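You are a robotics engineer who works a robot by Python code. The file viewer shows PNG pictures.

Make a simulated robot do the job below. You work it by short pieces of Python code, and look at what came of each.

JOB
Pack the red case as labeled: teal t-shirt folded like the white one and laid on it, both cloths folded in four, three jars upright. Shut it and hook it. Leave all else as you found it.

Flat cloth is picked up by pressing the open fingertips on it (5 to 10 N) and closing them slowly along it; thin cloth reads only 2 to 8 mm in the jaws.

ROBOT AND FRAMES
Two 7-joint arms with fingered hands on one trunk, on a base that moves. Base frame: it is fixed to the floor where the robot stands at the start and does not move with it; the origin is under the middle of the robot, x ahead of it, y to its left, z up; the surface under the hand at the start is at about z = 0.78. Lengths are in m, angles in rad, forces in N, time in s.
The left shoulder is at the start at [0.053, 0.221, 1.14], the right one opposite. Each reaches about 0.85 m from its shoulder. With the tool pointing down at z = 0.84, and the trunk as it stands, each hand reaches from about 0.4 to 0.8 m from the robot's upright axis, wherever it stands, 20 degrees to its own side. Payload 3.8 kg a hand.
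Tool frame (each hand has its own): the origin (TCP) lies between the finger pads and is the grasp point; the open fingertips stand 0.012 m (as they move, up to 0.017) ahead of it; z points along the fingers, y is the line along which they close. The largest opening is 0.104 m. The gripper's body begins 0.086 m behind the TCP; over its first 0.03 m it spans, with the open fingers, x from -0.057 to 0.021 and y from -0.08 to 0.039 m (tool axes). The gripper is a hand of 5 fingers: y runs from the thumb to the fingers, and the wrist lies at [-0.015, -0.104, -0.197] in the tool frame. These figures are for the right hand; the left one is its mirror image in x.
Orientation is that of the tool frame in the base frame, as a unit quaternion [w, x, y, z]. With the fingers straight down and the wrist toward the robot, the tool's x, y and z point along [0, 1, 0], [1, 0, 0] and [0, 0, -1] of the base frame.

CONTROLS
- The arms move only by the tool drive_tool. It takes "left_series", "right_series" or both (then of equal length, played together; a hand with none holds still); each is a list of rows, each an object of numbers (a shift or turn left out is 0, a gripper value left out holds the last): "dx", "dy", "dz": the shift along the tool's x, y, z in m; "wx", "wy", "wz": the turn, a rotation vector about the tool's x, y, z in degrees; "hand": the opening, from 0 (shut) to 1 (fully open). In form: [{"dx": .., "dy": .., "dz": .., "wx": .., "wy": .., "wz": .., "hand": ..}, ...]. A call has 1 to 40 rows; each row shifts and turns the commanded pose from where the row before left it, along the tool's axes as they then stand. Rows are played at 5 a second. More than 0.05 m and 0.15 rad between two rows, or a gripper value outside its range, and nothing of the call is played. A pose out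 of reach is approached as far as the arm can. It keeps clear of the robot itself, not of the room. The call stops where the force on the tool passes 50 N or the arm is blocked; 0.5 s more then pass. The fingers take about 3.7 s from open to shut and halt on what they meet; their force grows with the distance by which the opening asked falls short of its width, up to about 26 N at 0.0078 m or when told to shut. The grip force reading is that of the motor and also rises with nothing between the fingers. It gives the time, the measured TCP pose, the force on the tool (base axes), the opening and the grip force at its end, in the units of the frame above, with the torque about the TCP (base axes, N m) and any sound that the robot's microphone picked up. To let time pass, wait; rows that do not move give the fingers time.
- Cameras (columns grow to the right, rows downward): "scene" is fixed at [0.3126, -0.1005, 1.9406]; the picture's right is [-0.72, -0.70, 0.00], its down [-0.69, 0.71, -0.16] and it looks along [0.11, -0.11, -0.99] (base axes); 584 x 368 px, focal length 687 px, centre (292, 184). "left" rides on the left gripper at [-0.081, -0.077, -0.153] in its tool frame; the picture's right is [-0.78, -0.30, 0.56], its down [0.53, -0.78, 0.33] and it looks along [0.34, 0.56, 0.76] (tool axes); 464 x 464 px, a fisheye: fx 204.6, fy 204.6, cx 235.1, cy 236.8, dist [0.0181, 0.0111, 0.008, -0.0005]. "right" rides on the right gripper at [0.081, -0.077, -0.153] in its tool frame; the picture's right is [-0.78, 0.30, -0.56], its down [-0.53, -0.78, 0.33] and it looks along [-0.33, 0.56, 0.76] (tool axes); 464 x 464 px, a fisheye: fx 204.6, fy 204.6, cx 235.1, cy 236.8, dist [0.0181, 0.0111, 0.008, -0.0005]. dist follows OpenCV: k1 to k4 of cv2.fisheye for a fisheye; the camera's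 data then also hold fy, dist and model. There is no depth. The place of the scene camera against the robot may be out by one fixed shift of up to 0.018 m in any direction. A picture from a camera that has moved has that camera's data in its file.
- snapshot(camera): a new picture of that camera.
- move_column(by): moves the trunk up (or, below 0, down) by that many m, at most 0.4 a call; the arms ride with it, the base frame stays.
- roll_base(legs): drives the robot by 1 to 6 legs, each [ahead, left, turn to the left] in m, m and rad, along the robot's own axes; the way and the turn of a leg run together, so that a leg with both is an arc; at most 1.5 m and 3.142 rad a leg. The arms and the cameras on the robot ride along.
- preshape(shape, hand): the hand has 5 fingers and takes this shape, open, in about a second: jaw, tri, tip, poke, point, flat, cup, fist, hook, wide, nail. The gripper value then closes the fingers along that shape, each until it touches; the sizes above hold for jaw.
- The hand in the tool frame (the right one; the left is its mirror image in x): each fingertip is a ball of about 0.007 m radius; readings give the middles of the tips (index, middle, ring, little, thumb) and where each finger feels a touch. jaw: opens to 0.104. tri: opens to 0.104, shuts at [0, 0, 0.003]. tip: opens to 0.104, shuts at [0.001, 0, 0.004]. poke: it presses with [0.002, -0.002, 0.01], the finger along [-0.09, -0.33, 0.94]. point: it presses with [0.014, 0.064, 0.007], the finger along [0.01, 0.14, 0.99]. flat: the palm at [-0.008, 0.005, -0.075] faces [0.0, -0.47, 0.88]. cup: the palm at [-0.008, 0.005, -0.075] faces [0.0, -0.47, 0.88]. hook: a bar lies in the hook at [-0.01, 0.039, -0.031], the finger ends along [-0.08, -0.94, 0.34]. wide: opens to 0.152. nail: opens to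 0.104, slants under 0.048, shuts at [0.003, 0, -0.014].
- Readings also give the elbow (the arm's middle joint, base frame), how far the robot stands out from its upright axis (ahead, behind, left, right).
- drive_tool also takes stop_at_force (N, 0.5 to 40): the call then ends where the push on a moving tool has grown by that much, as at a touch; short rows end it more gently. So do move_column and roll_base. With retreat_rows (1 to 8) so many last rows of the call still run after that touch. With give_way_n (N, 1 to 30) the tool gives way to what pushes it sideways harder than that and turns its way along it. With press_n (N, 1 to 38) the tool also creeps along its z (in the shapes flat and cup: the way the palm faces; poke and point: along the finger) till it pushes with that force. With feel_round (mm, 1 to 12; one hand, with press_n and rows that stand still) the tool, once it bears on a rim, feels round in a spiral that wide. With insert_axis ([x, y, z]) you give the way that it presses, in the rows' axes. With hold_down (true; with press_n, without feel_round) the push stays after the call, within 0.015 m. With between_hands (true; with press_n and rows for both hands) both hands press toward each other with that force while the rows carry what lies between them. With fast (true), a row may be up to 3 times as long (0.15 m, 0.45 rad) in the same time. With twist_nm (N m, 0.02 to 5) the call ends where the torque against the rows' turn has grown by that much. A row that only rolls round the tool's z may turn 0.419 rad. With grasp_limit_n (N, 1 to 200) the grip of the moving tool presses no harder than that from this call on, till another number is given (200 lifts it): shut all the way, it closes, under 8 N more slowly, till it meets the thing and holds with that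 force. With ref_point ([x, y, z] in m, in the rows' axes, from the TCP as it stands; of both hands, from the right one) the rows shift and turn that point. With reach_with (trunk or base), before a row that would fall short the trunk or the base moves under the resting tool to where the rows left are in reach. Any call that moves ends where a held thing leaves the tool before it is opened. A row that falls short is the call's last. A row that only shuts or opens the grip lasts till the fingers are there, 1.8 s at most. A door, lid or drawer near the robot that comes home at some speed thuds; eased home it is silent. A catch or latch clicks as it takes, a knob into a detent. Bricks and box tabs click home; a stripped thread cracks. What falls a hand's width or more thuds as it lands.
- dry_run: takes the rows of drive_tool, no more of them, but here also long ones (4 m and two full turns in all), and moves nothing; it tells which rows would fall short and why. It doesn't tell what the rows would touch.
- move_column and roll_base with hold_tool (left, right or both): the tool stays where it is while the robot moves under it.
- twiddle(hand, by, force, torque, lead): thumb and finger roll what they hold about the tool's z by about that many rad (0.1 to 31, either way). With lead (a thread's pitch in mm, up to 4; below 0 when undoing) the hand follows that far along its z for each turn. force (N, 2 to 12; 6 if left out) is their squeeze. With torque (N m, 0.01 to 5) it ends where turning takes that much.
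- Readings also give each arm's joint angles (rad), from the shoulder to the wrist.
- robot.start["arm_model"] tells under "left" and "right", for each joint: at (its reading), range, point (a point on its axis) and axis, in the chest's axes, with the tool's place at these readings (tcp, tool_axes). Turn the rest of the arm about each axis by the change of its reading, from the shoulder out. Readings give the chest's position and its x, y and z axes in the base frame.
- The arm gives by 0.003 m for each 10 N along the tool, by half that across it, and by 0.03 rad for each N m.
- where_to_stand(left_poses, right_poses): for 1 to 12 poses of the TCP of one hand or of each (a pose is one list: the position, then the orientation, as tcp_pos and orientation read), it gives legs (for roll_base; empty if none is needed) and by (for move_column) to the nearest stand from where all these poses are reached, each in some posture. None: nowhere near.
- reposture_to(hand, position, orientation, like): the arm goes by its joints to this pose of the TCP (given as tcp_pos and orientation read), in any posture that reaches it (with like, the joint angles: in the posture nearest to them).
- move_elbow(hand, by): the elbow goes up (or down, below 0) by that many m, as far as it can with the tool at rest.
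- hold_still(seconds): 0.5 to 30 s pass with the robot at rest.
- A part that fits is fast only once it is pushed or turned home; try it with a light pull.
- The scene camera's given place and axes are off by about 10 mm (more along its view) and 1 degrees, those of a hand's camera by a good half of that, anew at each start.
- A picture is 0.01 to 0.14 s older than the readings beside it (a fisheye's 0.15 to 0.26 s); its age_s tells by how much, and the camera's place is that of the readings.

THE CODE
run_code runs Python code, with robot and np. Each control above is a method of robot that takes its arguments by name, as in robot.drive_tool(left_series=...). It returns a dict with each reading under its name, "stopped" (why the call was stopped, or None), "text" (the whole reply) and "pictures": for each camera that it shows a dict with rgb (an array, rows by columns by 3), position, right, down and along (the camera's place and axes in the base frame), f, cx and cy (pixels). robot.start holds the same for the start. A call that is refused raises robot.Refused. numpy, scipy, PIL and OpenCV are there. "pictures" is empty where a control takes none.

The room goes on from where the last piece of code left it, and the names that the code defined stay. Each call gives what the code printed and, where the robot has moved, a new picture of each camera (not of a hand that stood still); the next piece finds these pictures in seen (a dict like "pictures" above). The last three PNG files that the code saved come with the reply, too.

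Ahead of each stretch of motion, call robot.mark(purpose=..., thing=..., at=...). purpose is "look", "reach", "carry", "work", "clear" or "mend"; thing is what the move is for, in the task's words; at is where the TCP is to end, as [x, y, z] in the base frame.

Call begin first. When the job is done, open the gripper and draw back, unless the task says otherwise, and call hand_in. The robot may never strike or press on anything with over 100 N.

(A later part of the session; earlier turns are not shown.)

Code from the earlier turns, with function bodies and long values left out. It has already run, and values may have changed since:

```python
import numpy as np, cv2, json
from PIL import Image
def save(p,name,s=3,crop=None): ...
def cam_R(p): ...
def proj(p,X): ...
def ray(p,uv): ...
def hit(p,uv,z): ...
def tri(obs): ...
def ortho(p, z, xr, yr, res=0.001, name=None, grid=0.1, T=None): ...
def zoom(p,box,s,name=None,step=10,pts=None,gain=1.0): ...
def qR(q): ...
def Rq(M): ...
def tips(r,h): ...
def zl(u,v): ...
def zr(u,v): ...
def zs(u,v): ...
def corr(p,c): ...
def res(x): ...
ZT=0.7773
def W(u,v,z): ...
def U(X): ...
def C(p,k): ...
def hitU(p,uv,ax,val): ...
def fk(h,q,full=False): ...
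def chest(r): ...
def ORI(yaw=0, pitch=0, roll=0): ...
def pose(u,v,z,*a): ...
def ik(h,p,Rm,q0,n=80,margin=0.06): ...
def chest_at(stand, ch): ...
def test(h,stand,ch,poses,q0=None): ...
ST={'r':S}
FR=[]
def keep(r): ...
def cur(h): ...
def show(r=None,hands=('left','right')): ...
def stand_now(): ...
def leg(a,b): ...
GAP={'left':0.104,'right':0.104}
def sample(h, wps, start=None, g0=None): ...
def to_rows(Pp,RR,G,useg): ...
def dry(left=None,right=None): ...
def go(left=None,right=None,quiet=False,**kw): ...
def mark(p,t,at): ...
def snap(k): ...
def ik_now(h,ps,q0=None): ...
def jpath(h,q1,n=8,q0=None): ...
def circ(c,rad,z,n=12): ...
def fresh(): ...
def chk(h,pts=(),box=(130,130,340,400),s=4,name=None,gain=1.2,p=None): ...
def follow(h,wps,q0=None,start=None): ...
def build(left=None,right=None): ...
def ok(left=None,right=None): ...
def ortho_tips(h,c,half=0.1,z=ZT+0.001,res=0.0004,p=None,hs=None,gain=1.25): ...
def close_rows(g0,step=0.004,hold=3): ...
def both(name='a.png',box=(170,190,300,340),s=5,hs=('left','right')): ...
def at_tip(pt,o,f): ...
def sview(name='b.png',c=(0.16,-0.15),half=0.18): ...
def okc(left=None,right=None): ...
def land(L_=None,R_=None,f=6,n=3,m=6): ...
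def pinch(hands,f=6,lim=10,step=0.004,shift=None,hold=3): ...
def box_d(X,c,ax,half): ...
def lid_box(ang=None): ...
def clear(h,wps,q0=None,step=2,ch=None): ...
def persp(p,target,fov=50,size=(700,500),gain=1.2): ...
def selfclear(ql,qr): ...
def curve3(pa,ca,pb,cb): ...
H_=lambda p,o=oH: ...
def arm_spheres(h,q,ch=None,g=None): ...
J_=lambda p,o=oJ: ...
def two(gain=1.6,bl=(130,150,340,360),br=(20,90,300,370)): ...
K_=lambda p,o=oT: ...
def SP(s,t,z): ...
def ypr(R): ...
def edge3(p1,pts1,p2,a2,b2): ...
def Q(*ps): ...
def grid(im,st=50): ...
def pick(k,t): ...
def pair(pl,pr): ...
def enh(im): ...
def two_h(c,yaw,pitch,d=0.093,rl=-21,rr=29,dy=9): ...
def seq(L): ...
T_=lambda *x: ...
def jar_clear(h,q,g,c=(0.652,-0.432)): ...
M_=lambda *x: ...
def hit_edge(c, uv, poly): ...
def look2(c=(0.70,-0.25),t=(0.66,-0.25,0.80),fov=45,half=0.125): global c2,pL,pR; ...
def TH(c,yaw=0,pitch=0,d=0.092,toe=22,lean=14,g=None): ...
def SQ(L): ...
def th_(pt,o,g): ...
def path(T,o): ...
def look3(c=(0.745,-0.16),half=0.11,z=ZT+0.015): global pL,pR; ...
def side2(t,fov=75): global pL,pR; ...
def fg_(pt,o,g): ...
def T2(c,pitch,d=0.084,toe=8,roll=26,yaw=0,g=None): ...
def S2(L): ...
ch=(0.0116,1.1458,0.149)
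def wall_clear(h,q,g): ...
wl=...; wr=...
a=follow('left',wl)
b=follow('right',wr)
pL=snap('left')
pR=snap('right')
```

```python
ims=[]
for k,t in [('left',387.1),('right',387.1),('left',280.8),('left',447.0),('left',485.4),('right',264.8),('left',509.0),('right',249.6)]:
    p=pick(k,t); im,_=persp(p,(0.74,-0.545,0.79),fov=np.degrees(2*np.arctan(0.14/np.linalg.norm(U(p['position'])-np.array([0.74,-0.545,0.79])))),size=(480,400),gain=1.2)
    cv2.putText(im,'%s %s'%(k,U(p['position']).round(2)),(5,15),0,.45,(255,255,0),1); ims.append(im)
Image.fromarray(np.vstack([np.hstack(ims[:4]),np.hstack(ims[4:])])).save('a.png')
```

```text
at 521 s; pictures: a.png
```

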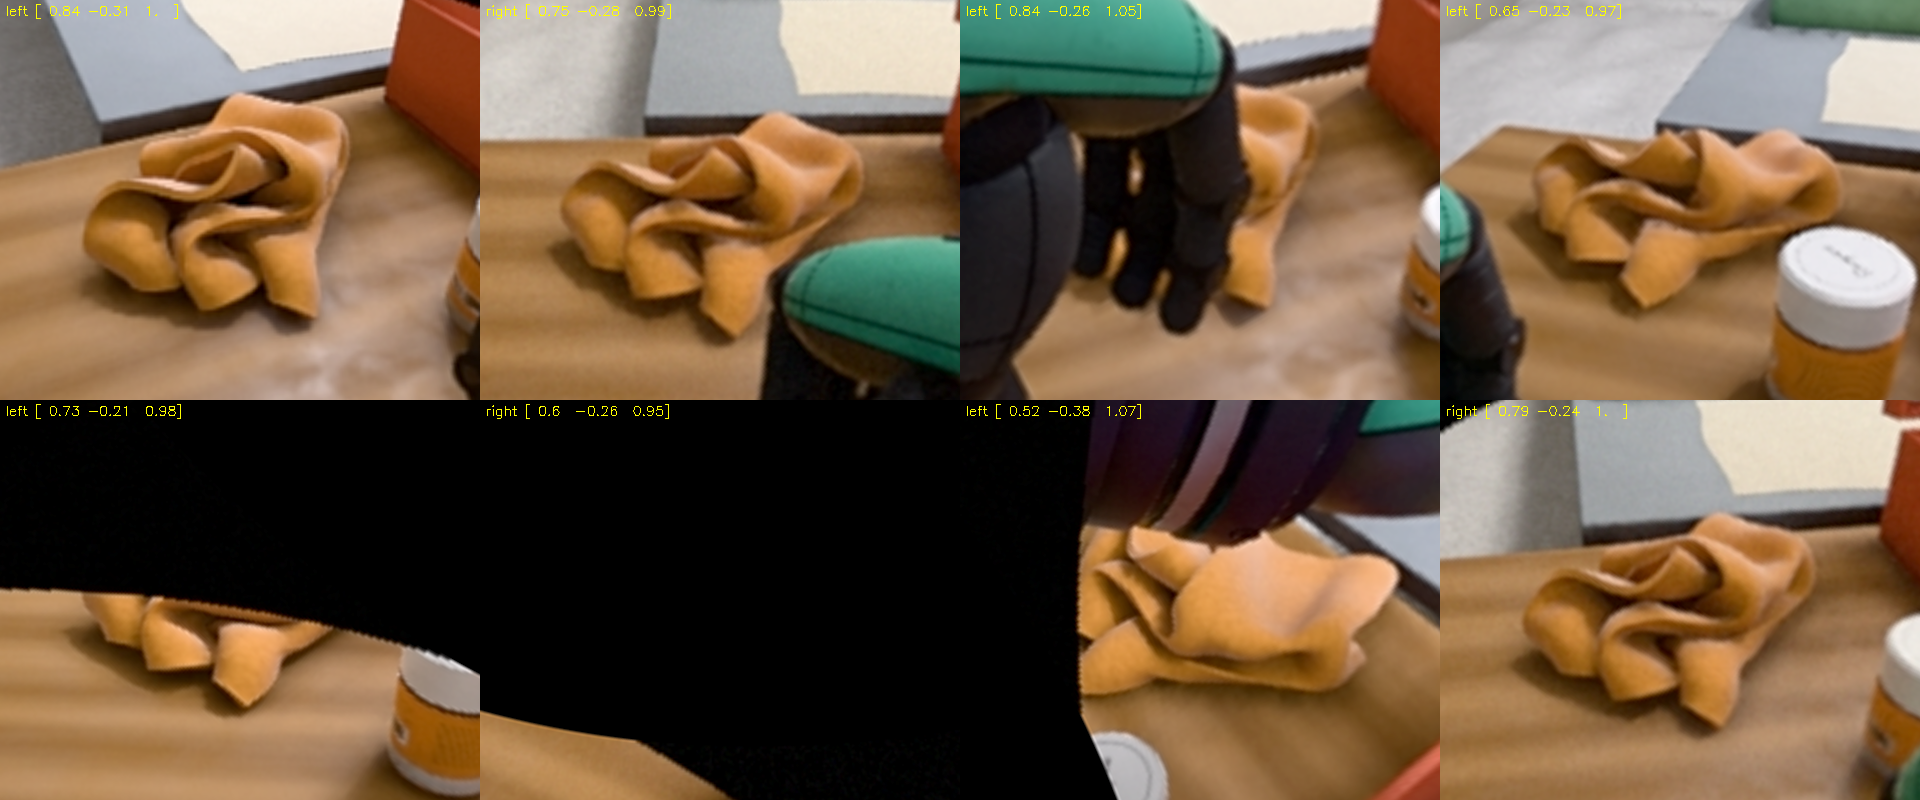

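```python
oJ=(-40,6,-18)
wl=[(7,(0.70,-0.40,0.95),(-95,12,-10),0.045),(14,(0.80,-0.44,0.93),(-92,15,-8),0.045)]
wr=[(2,None,None,None),(10,(0.53,-0.39,0.94),(-58,6,-2),0.065),(18,(0.643,-0.418,0.878),oJ,0.078)]
w2=wr+[(23,(0.648,-0.426,0.822),oJ,0.074)]
a=follow('left',wl); b=follow('right',w2)
for i in range(0,24,2): print(i,a[min(i,14)][0].round(2),b[i][0].round(2),round(b[i][1],3),selfclear(a[min(i,14)][0],b[i][0]),wall_clear('right',b[i][0],0.075)[0])
print(b[-1][0].round(2),wall_clear('right',b[-1][0],0.075),ok(wl,w2))
for st in [(0.33,0.232,-90),(0.30,0.232,-90)]:
    test('right',st,ch,[(0.103,-0.489,0.829)+oJ,(0.103,-0.489,0.829,-35,6,-18)],b[-1][0])
```

```text
0 [ 1.1   0.36 -0.72  1.43  0.76 -1.17  0.62] [ 1.03  0.49 -0.6   1.47  0.86 -1.19  0.48] 0.0 (np.float64(0.074), 'cam', 'cam') (0.064, 'front')
2 [ 1.08  0.43 -0.71  1.49  0.76 -1.18  0.62] [ 1.03  0.49 -0.6   1.47  0.86 -1.19  0.48] 0.0 (np.float64(0.093), 'cam', 'cam') (0.064, 'front')
4 [ 1.02  0.57 -0.67  1.62  0.76 -1.19  0.6 ] [ 1.04  0.47 -0.63  1.49  0.83 -1.2   0.47] 0.0 (np.float64(0.117), 'cam', 'cam') (0.063, 'front')
6 [ 0.96  0.71 -0.62  1.71  0.77 -1.16  0.56] [ 1.08  0.42 -0.71  1.51  0.78 -1.23  0.43] 0.0 (np.float64(0.118), 'cam', 'cam') (0.062, 'front')
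8 [ 0.92  0.79 -0.58  1.72  0.8  -1.11  0.52] [ 1.14  0.34 -0.81  1.5   0.72 -1.26  0.38] 0.0 (np.float64(0.101), 'cam', 'cam') (0.063, 'front')
10 [ 0.9   0.82 -0.55  1.65  0.83 -1.05  0.46] [ 1.19  0.25 -0.89  1.45  0.68 -1.27  0.32] 0.0 (np.float64(0.096), 'cam', 'cam') (0.064, 'front')
12 [ 0.91  0.83 -0.55  1.56  0.85 -0.99  0.38] [ 1.23  0.16 -0.96  1.37  0.64 -1.22  0.25] 0.0 (np.float64(0.098), 'cam', 'cam') (0.056, 'front')
14 [ 0.92  0.82 -0.54  1.51  0.87 -0.96  0.34] [ 1.26  0.07 -1.02  1.24  0.61 -1.14  0.16] 0.0 (np.float64(0.087), 'cam', 'cam') (0.04, 'front')
16 [ 0.92  0.82 -0.54  1.51  0.87 -0.96  0.34] [ 1.28 -0.03 -1.07  1.09  0.59 -1.04  0.08] 0.0 (np.float64(0.075), 'cam', 'cam') (0.025, 'front')
18 [ 0.92  0.82 -0.54  1.51  0.87 -0.96  0.34] [ 1.28 -0.09 -1.1   0.97  0.58 -0.97  0.04] 0.0 (np.float64(0.077), 'cam', 'cam') (0.022, 'side+')
20 [ 0.92  0.82 -0.54  1.51  0.87 -0.96  0.34] [ 1.26 -0.12 -1.11  0.89  0.57 -0.9   0.03] 0.0 (np.float64(0.085), 'finger', 'finger') (0.016, 'front')
22 [ 0.92  0.82 -0.54  1.51  0.87 -0.96  0.34] [ 1.24 -0.16 -1.13  0.8   0.56 -0.82  0.01] 0.0 (np.float64(0.095), 'finger', 'finger') (0.016, 'side+')
[ 1.24 -0.16 -1.13  0.78  0.56 -0.81  0.01] [(0.017, 'front'), (0.017, 'side+')] True
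r (0.103, -0.489, 0.829, -40, 6, -18) err 0.000 [ 1.18  0.56 -0.93  0.99  1.27 -0.8  -0.79] elb [-0.03 -0.05  1.02]
r (0.103, -0.489, 0.829, -35, 6, -18) err 0.000 [ 1.19  0.54 -0.9   0.93  1.36 -0.84 -0.96] elb [-0.02 -0.05  1.02]
r (0.103, -0.489, 0.829, -40, 6, -18) err 0.000 [ 1.18  0.52 -0.94  1.01  1.2  -0.8  -0.7 ] elb [-0.05 -0.06  1.02]
r (0.103, -0.489, 0.829, -35, 6, -18) err 0.000 [ 1.19  0.51 -0.92  0.95  1.3  -0.83 -0.88] elb [-0.04 -0.06  1.02]
at 521 s; pictures: scene
```

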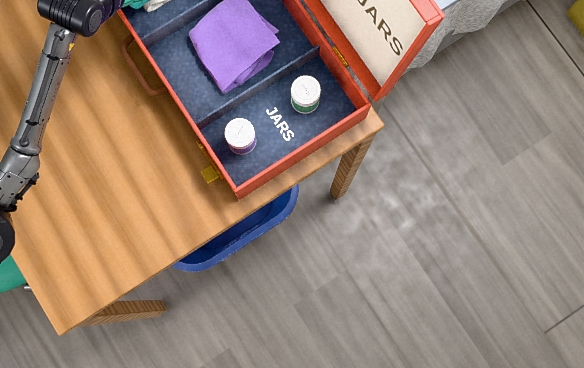

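```python
mark('reach','jar',(0.648,-0.426,0.822))
r=go(wl,wr)
pL=snap('left'); pR=snap('right')
def jar_overlay(p,c,z0=ZT,box=None,s=5,gain=1.6):
    th=np.linspace(0,2*np.pi,24,endpoint=False)
    P=np.array([W(c[0]+0.025*np.cos(t),c[1]+0.025*np.sin(t),z) for z in (z0,z0+0.063) for t in th]); uv=proj(p,P); m=uv.mean(0)
    return zoom(p,(m[0]-70,m[1]-70,m[0]+70,m[1]+70),s,None,20,uv,gain)
a,cl=persp(pL,(0.74,-0.53,0.795),fov=50,size=(700,700),gain=1.2)
Image.fromarray(np.hstack([jar_overlay(pR,(0.648,-0.426)),a])).save('a.png')
print(U(pL['position']),U(pR['position']))
```

```text
left [ 0.7997 -0.4399  0.93  ] [-92.2  14.9  -7.7] F [ 0.3  0.3 -1.1] gap 0.0431 gf 0.0 q [ 0.92  0.82 -0.54  1.51  0.86 -0.97  0.34]
right [ 0.643  -0.4193  0.8757] [-40.4   5.8 -18.2] F [0.3 1.2 0. ] gap 0.0787 gf 0.0 q [ 1.33 -0.08 -1.19  0.97  0.64 -0.94  0.09]
[ 0.7461 -0.3224  1.0641] [ 0.6568 -0.2675  0.9843]
at 526 s; pictures: scene, right, left, a.png
```

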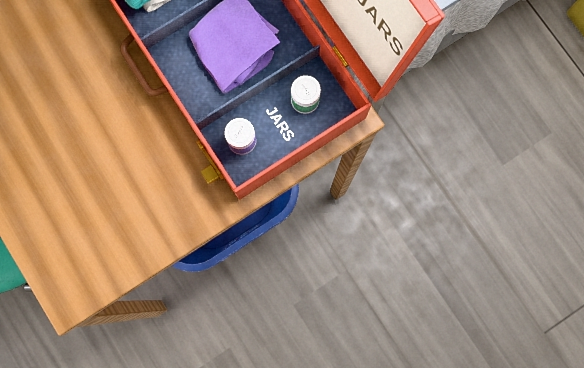

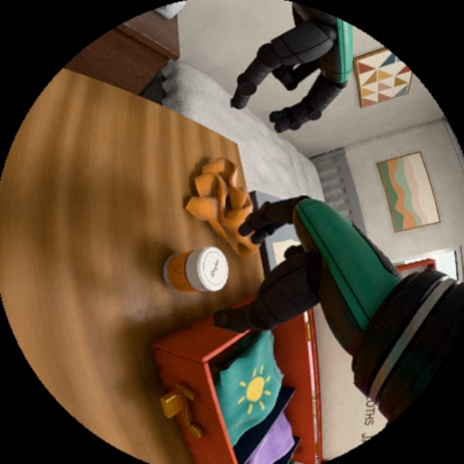

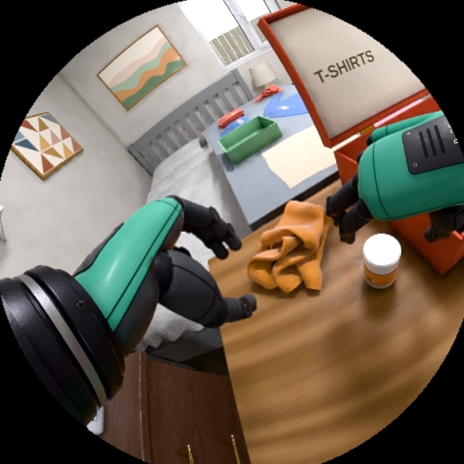

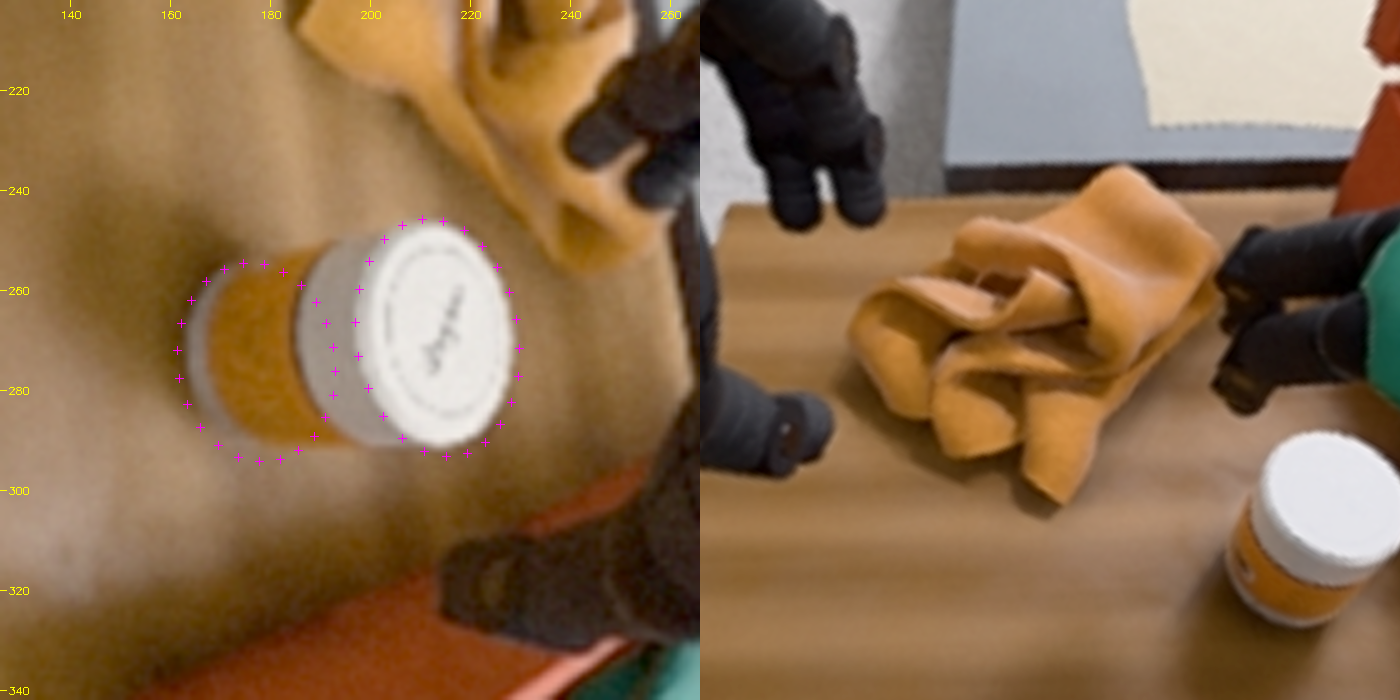

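```python
mark('reach','jar',(0.648,-0.426,0.821))
r=go(None,[(6,(0.648,-0.426,0.821),oJ,0.072),(9,None,None,0.052),(12,None,None,0.036),(14,None,None,0.0),(15,None,None,0.0)],grasp_limit_n=12)
print(r['right_fingertips'],[l for l in r['text'].split('\n') if 'touch' in l])
pL=snap('left'); pR=snap('right')
Image.fromarray(np.hstack([jar_overlay(pR,(0.648,-0.426)),jar_overlay(pL,(0.648,-0.426),gain=1.3)])).save('a.png')
```

```text
right [ 0.6476 -0.4261  0.8214] [-39.8   5.7 -18.3] F [ 0.8  0.8 -0.1] gap 0.0417 gf 12.2 q [ 1.39 -0.12 -1.46  0.79  0.81 -0.73  0.16]
  | right_touch: [[0.0074, 0.0237, 0.0038], [-0.0062, 0.0244, 0.0032], -, -, [0.0008, -0.022, 0.0026]]
[[0.0081, 0.0292, 0.0038], [-0.0087, 0.0282, 0.0034], [-0.0252, -0.0062, -0.0639], [-0.0372, -0.0062, -0.0696], [-0.0002, -0.0282, 0.0023]] ['right_touch: [[0.0074, 0.0237, 0.0038], [-0.0062, 0.0244, 0.0032], -, -, [0.0008, -0.022, 0.0026]]']
at 531 s; pictures: scene, right, a.png
```

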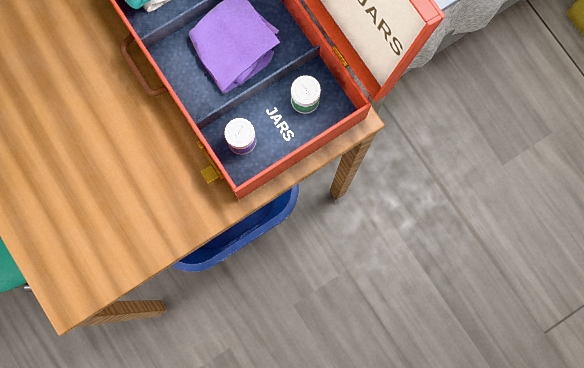

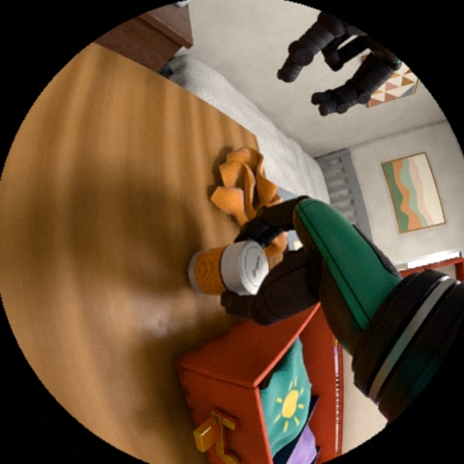

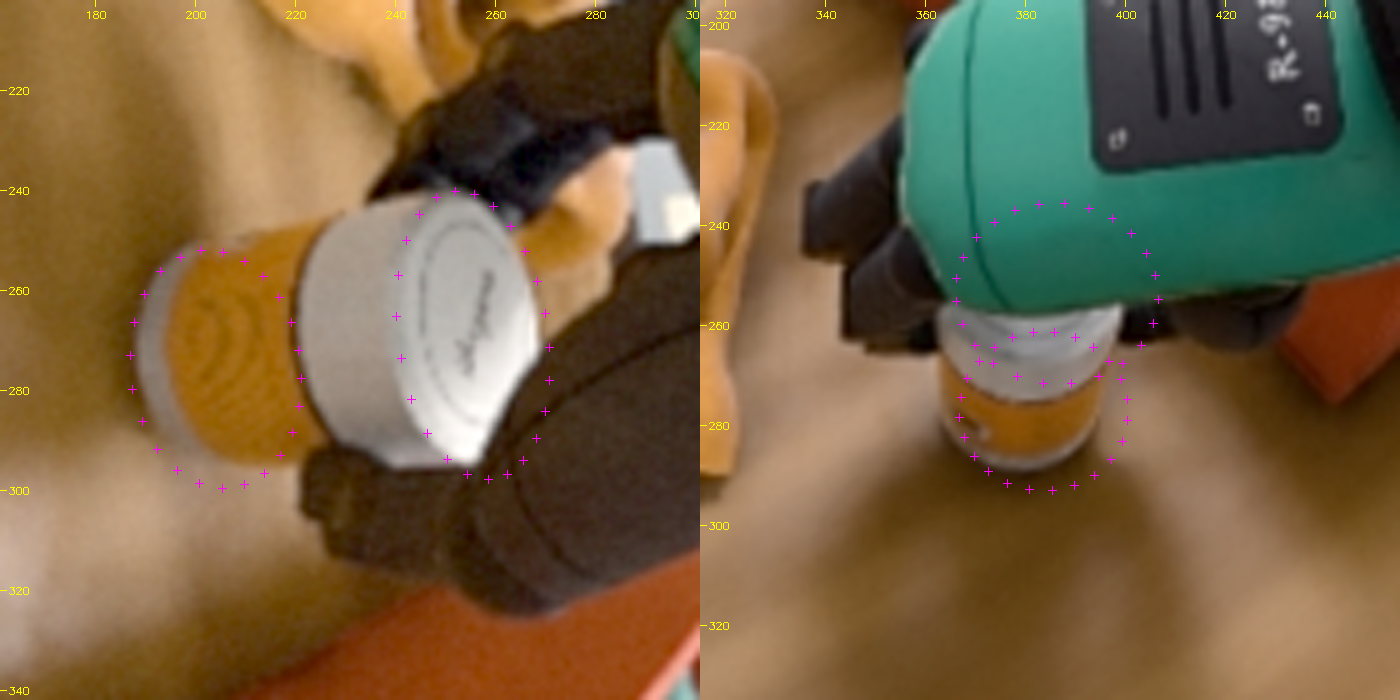

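```python
V={}
ims=[]
for nm,k,t in [('a','left',526.0),('b','left',387.1),('c','left',447.0),('d','right',526.0),('e','right',531.0),('f','left',509.0)]:
    c_=[f for f in FR if f[0]==k and abs(f[2]['clock']-t)<0.8]; p=C(c_[-1][1],k)
    tg=(0.75,-0.50,0.795); im,cc=persp(p,tg,fov=np.degrees(2*np.arctan(0.09/np.linalg.norm(U(p['position'])-np.array(tg)))),size=(600,500),gain=1.2); V[nm]=cc
    im=grid(im,50); cv2.putText(im,'%s %s %s'%(nm,k,U(p['position']).round(2)),(200,490),0,.5,(255,255,0),1); ims.append(im)
Image.fromarray(np.vstack([np.hstack(ims[:3]),np.hstack(ims[3:])])).save('a.png')
```

```text
at 531 s; pictures: a.png
```

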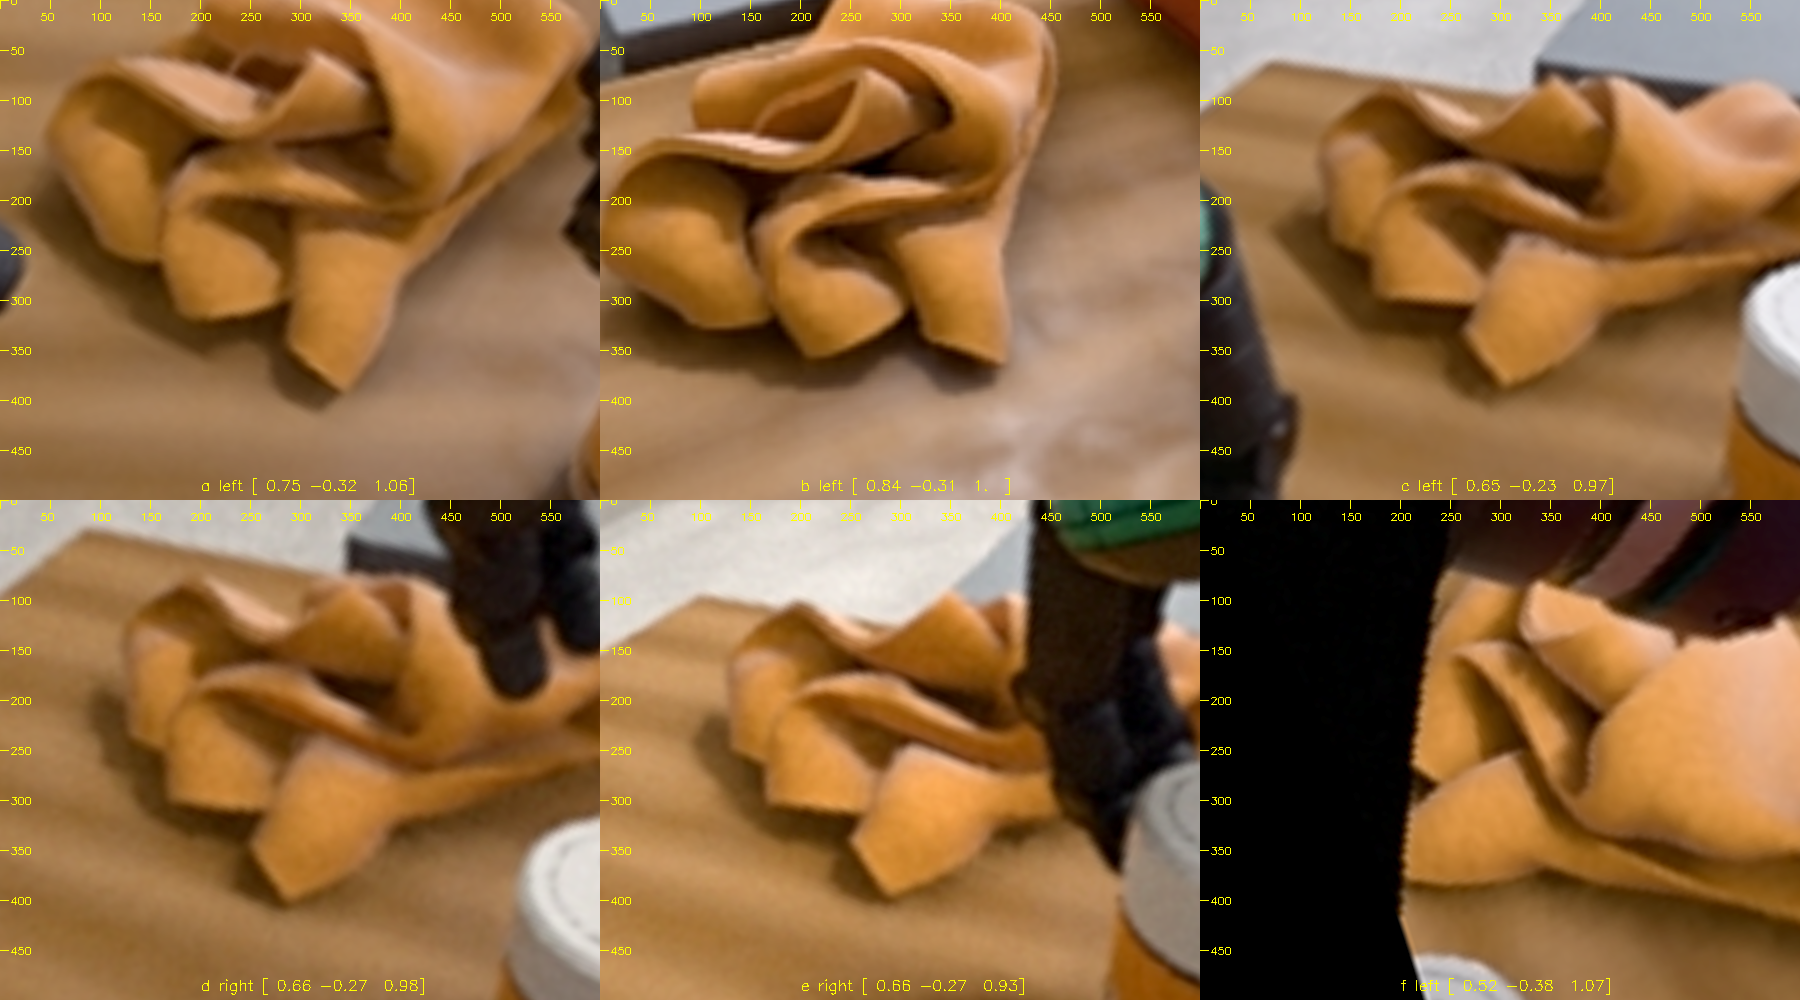

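```python
F={'tip':dict(a=(343,392),b=(403,366),c=(305,387),d=(286,402),e=(288,397)),'vtx':dict(a=(287,345),b=(325,337),c=(263,330),d=(250,345),e=(252,338)),'top':dict(a=(297,228),b=(297,232),c=(308,235),d=(298,243),e=(304,245)),
'B':dict(a=(318,53),b=(265,68),c=(352,78),d=(352,85),e=(350,93)),'loopL':dict(a=(185,318),b=(210,357),c=(178,300),d=(170,302),e=(172,303)),'loopR':dict(a=(280,295),b=(303,312),c=(280,300),d=(268,310),e=(270,308)),'side':dict(a=(400,280),b=(408,275),c=(395,312),d=(388,322),e=(390,320))}
for nm,o in F.items():
    X,e=tri([(V[k],o[k]) for k in 'abc']); X2,e2=tri([(V[k],o[k]) for k in o]); print(nm,U(X).round(4),e,U(X2).round(4), 'a-ray at that z',hitU(V['a'],o['a'],2,U(X)[2]).round(4))
```

```text
tip [ 0.7355 -0.462   0.7755] [[3.1, 2.7], [-3.0, -1.1], [-0.8, -0.9]] [ 0.7363 -0.4607  0.7748] a-ray at that z [ 0.7364 -0.4628  0.7755]
vtx [ 0.7531 -0.4757  0.7814] [[0.7, -2.0], [0.8, 2.0], [-0.8, -0.4]] [ 0.7537 -0.4748  0.7801] a-ray at that z [ 0.7533 -0.475   0.7814]
top [ 0.7497 -0.5052  0.7979] [[4.5, 2.3], [-3.4, -0.1], [-1.3, -1.4]] [ 0.7502 -0.5048  0.7964] a-ray at that z [ 0.751  -0.506   0.7979]
B [ 0.7453 -0.5376  0.8368] [[1.1, 7.7], [-4.8, -3.6], [2.7, -2.1]] [ 0.7462 -0.537   0.8351] a-ray at that z [ 0.7457 -0.5406  0.8368]
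loopL [ 0.7851 -0.4863  0.7777] [[-0.4, -1.8], [1.3, 0.7], [-0.7, 0.5]] [ 0.7856 -0.4851  0.7775] a-ray at that z [ 0.7849 -0.4857  0.7777]
loopR [ 0.7545 -0.4913  0.7807] [[4.7, 4.0], [-4.1, -5.8], [-3.6, 2.0]] [ 0.755  -0.4904  0.78  ] a-ray at that z [ 0.756  -0.4927  0.7807]
side [ 0.7185 -0.493   0.783 ] [[2.7, 12.7], [-7.6, -13.5], [-1.1, 3.2]] [ 0.7187 -0.4927  0.7828] a-ray at that z [ 0.7192 -0.4975  0.783 ]
at 531 s; pictures: none, as the robot has not moved
```

```python
oA=(-148,3,14)
wr=[(2,(0.648,-0.426,0.835),oJ),(7,(0.64,-0.415,0.93),oJ),(13,(0.50,-0.39,0.95),oJ),(19,(0.34,-0.40,0.95),oJ)]
wl=[(5,None,None,None),(14,(0.752,-0.474,0.875),(-138,6,10),0.046),(19,(0.741,-0.482,0.825),oA,0.046)]
w2=wl+[(23,(0.741,-0.482,0.79),oA,0.046)]
a=follow('left',w2); b=follow('right',wr)
for i in range(0,24,3): print(i,a[i][0].round(2),round(a[i][1],3),b[min(i,19)][0].round(2),selfclear(a[i][0],b[min(i,19)][0]))
print(a[-1][0].round(2),a[-1][1],ok(w2,wr))
```

```text
0 [ 0.92  0.82 -0.54  1.51  0.86 -0.97  0.34] 0.0 [ 1.39 -0.12 -1.46  0.78  0.81 -0.73  0.15] (np.float64(0.097), 'finger', 'finger')
3 [ 0.92  0.82 -0.54  1.51  0.86 -0.97  0.34] 0.0 [ 1.43 -0.09 -1.44  0.86  0.82 -0.79  0.17] (np.float64(0.09), 'cam', 'cam')
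6 [ 0.92  0.81 -0.54  1.5   0.87 -0.97  0.31] 0.0 [ 1.52 -0.02 -1.39  1.02  0.87 -0.93  0.19] (np.float64(0.056), 'cam', 'cam')
9 [ 1.01  0.75 -0.61  1.36  1.04 -0.96 -0.07] 0.0 [ 1.54  0.12 -1.37  1.21  0.88 -0.99  0.22] (np.float64(0.082), 'cam', 'cam')
12 [ 1.13  0.63 -0.68  1.12  1.21 -1.01 -0.57] 0.0 [ 1.51  0.41 -1.34  1.51  0.92 -1.02  0.2 ] (np.float64(0.155), 'cam', 'finger')
15 [ 1.19  0.53 -0.71  0.93  1.27 -1.05 -0.88] 0.0 [ 1.49  0.65 -1.3   1.63  1.03 -0.98  0.07] (np.float64(0.235), 'finger', 'finger')
18 [ 1.21  0.46 -0.73  0.79  1.3  -1.03 -1.09] 0.0 [ 1.46  0.85 -1.26  1.64  1.19 -0.91 -0.14] (np.float64(0.311), 'finger', 'finger')
21 [ 1.19  0.42 -0.72  0.69  1.32 -0.98 -1.18] 0.0 [ 1.46  0.86 -1.26  1.64  1.21 -0.91 -0.16] (np.float64(0.329), 'finger', 'finger')
[ 1.19  0.4  -0.72  0.65  1.33 -0.96 -1.22] 9.166981261984221e-06 True
at 531 s; pictures: scene
```

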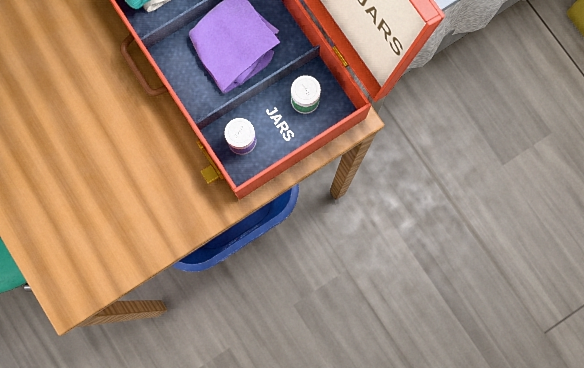

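```python
mark('reach','orange cloth',(0.741,-0.482,0.79))
r=go(wl,wr)
pL=snap('left'); pR=snap('right')
Image.fromarray(np.hstack([ortho_tips('left',(0.745,-0.50),half=0.08,p=pL,res=0.00022,gain=1.2,z=ZT+0.005),persp(pL,(0.745,-0.50,0.79),fov=50,size=(728,728))[0]])).save('a.png')
print(U(pL['position']),[U(x).round(4) for x in tips(ST['r'],'left')[[0,1,4]]])
```

```text
left [ 0.7415 -0.4819  0.8249] [-147.6    3.    14. ] F [ 0.3  0.3 -0.3] gap 0.044 gf 0.1 q [ 1.19  0.44 -0.7   0.77  1.28 -1.02 -1.11]
right [ 0.3392 -0.4001  0.9481] [-40.    6.3 -17.8] F [-0.  1. -1.] gap 0.0406 gf 11.8 q [ 1.51  0.88 -1.33  1.64  1.23 -0.87 -0.15]
  | right_touch: [[0.008, 0.0248, 0.004], [-0.006, 0.0222, 0.0027], -, -, [0.0014, -0.022, 0.0031]]
[ 0.752  -0.3421  0.9475] [array([ 0.7118, -0.4907,  0.8203]), array([ 0.7219, -0.5054,  0.8248]), array([ 0.7678, -0.4657,  0.8203])]
at 535 s; pictures: scene, right, left, a.png
```

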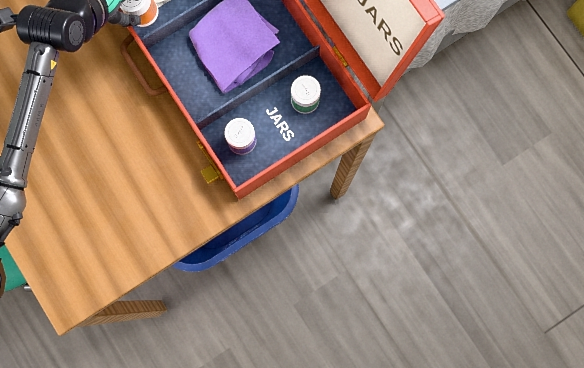

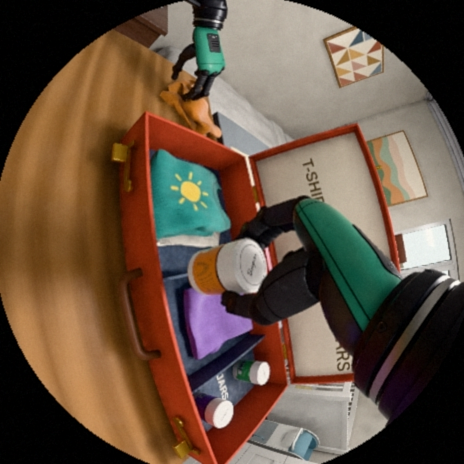

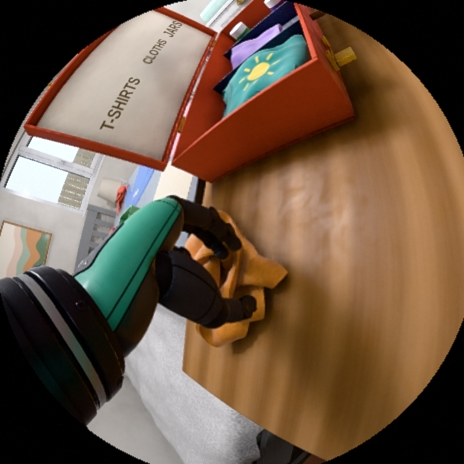

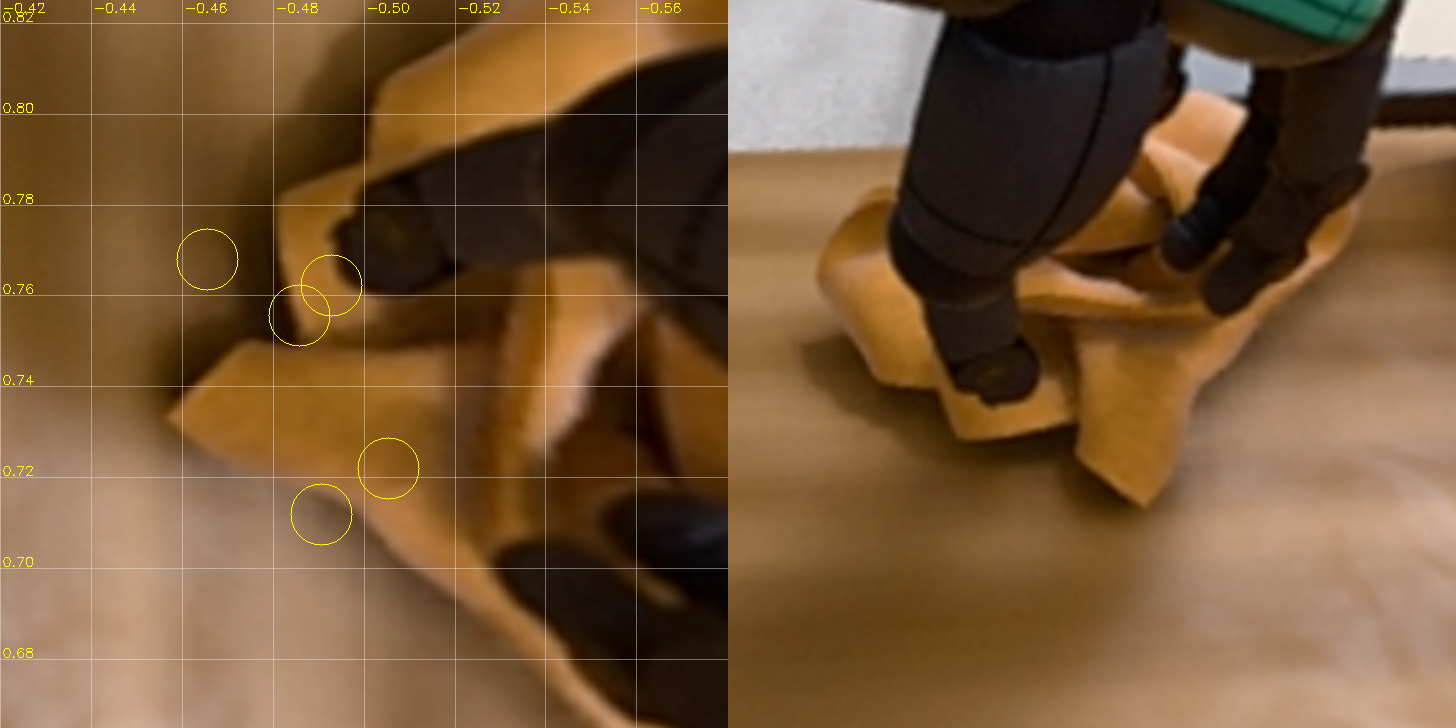

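```python
mark('reach','orange cloth',(0.737,-0.479,0.787))
r=land(L_=(0.737,-0.478,0.7905),f=4,n=5,m=3)
r=pinch(['left'],f=4,lim=8,step=0.005)
pL=snap('left')
Image.fromarray(np.hstack([ortho_tips('left',(0.745,-0.50),half=0.08,p=pL,res=0.00022,gain=1.2,z=ZT+0.005),persp(pL,(0.745,-0.50,0.79),fov=50,size=(728,728))[0]])).save('a.png')
```

```text
left [ 0.7366 -0.4785  0.7929] [-147.4    3.4   14.1] F [1.7 0.5 4.4] gap 0.0445 gf 0.0 q [ 1.15  0.42 -0.7   0.73  1.29 -0.96 -1.16]
  | right_touch: [[0.0071, 0.0247, 0.0041], [-0.0054, 0.0222, 0.0023], -, -, [0.0004, -0.0216, 0.0023]]
left [ 0.7356 -0.479   0.7921] [-147.6    3.3   14.1] F [-1.3 -0.3  4.2] gap 0.012 gf 8.7 q [ 1.15  0.42 -0.7   0.72  1.29 -0.97 -1.17]
  | right_touch: [[0.0079, 0.0251, 0.0036], [-0.0066, 0.0222, 0.004], -, -, [0.0012, -0.0215, 0.0034]]
left tips [-0.009, 0.0115, 0.0044] [0.0082, 0.014, 0.0032] [0.0002, -0.0069, 0.0024]
at 541 s; pictures: scene, left, a.png
```

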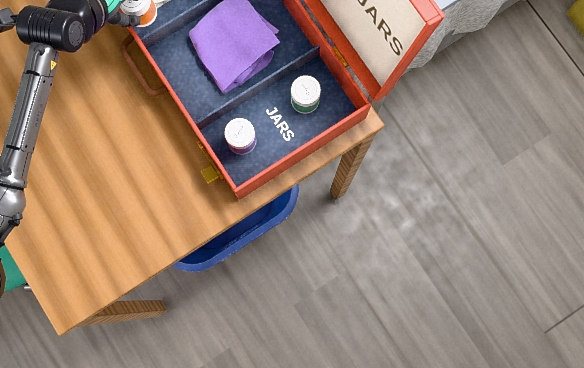

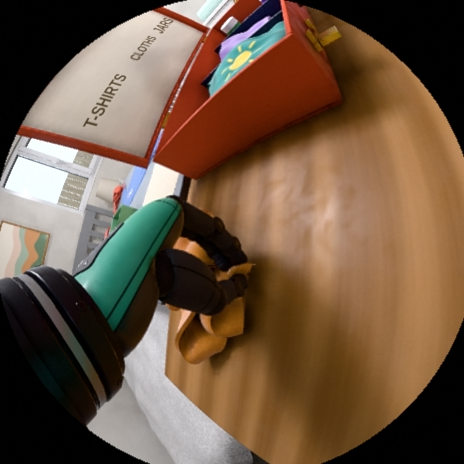

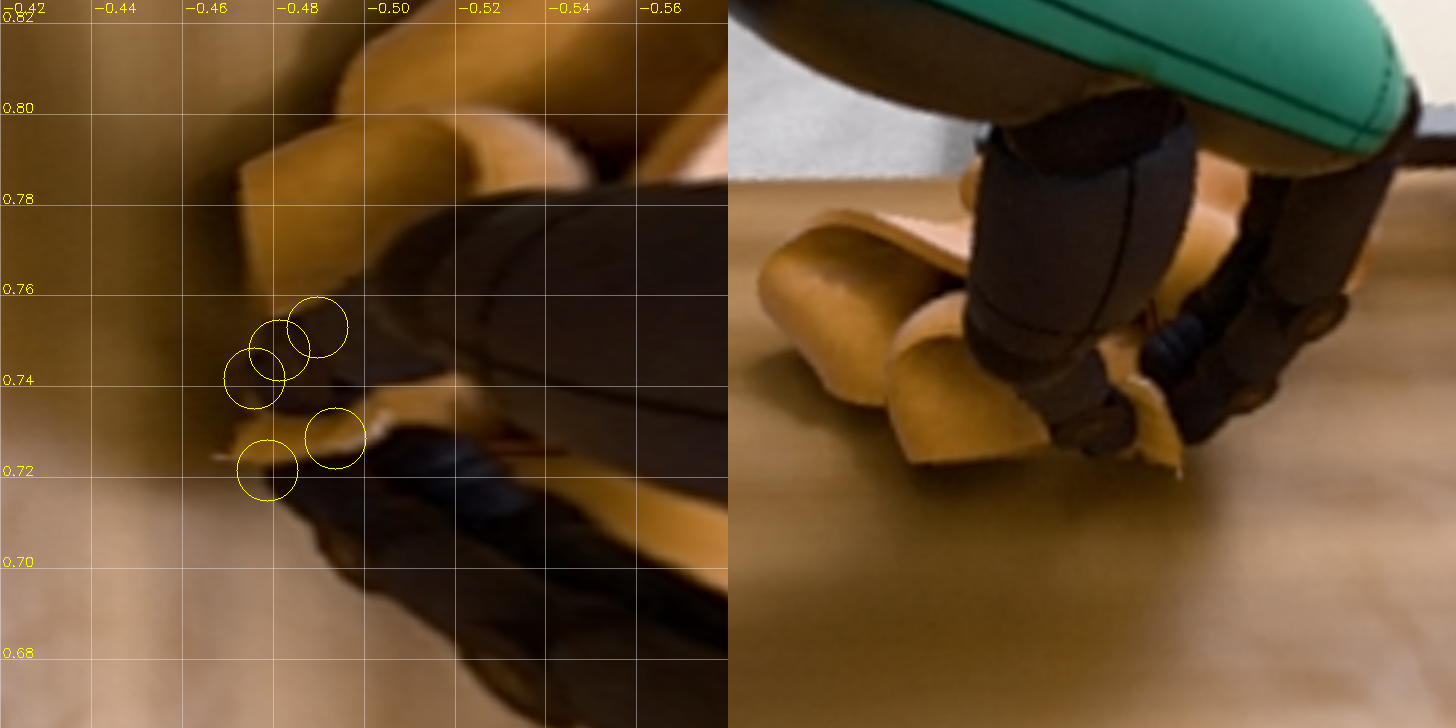

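```python
mark('carry','orange cloth',(0.73,-0.44,0.92))
r=go([(2,(0.7356,-0.479,0.803),None),(10,(0.735,-0.46,0.90),(-145,2,6))],None)
pL=snap('left'); pR=snap('right')
Image.fromarray(np.hstack([persp(pR,(0.74,-0.50,0.85),fov=35,size=(728,728),gain=1.6)[0],persp(pL,(0.745,-0.49,0.85),fov=65,size=(728,728))[0]])).save('a.png'); print(r['left_fingertips'])
```

```text
left [ 0.7358 -0.4605  0.8975] [-145.2    1.8    5.8] F [ 0.4  0.5 -0.7] gap 0.0087 gf 8.2 q [ 1.27  0.49 -0.67  0.88  1.28 -1.25 -0.9 ]
  | right_touch: [[0.0079, 0.0253, 0.0038], [-0.0061, 0.0222, 0.0044], -, -, [0.0011, -0.0221, 0.0027]]
[[-0.0075, 0.0107, 0.0032], [0.0074, 0.0116, 0.0027], [0.0251, -0.005, -0.0644], [0.0367, -0.0043, -0.0707], [-0.0005, -0.0064, 0.0014]]
at 543 s; pictures: scene, left, a.png
```

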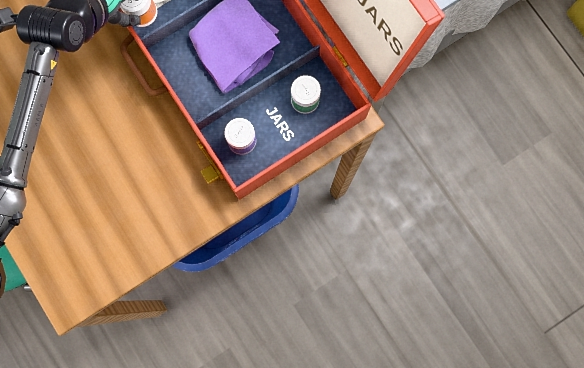

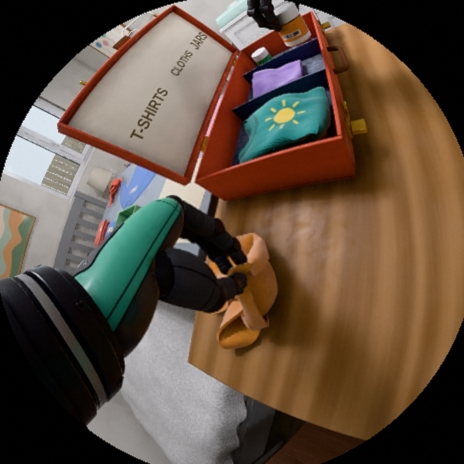

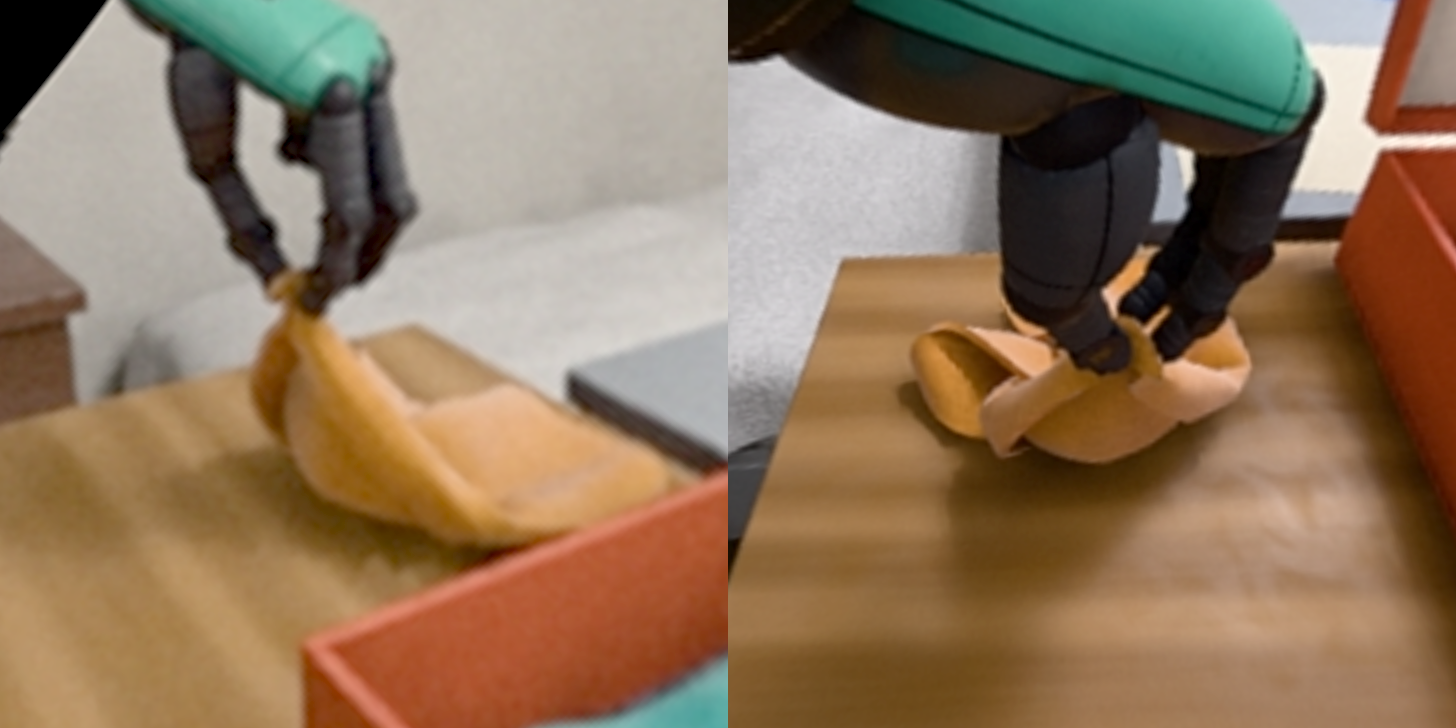

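```python
wl=[(9,(0.735,-0.40,1.04),(-135,5,2)),(15,(0.72,-0.31,1.14),(-125,10,0)),(21,(0.68,-0.225,1.18),(-120,15,0))]
a=follow('left',wl); print([a[i][0].round(2) for i in (9,15,21)])
if ok(wl,None):
    r=go(wl,None)
    pL=snap('left'); pR=snap('right')
    Image.fromarray(np.hstack([persp(pR,(0.68,-0.225,1.0),fov=75,size=(728,900),gain=1.6)[0],persp(pL,(0.68,-0.225,1.0),fov=65,size=(728,900))[0]])).save('a.png')
```

```text
[array([ 1.3 ,  0.69, -0.59,  1.35,  1.3 , -1.45, -0.4 ]), array([ 1.29,  0.86, -0.45,  1.78,  1.34, -1.56,  0.05]), array([ 1.29,  0.94, -0.36,  2.14,  1.36, -1.62,  0.41])]
left [ 0.6799 -0.2248  1.179 ] [-120.4   14.7    0.1] F [ 0.6  0.4 -1.4] gap 0.0084 gf 7.6 q [ 1.3   0.95 -0.38  2.13  1.38 -1.61  0.4 ]
  | right_touch: [[0.0086, 0.0255, 0.005], [-0.0065, 0.0218, 0.003], -, -, [-0.0003, -0.0227, 0.0029]]
at 548 s; pictures: scene, left, a.png
```

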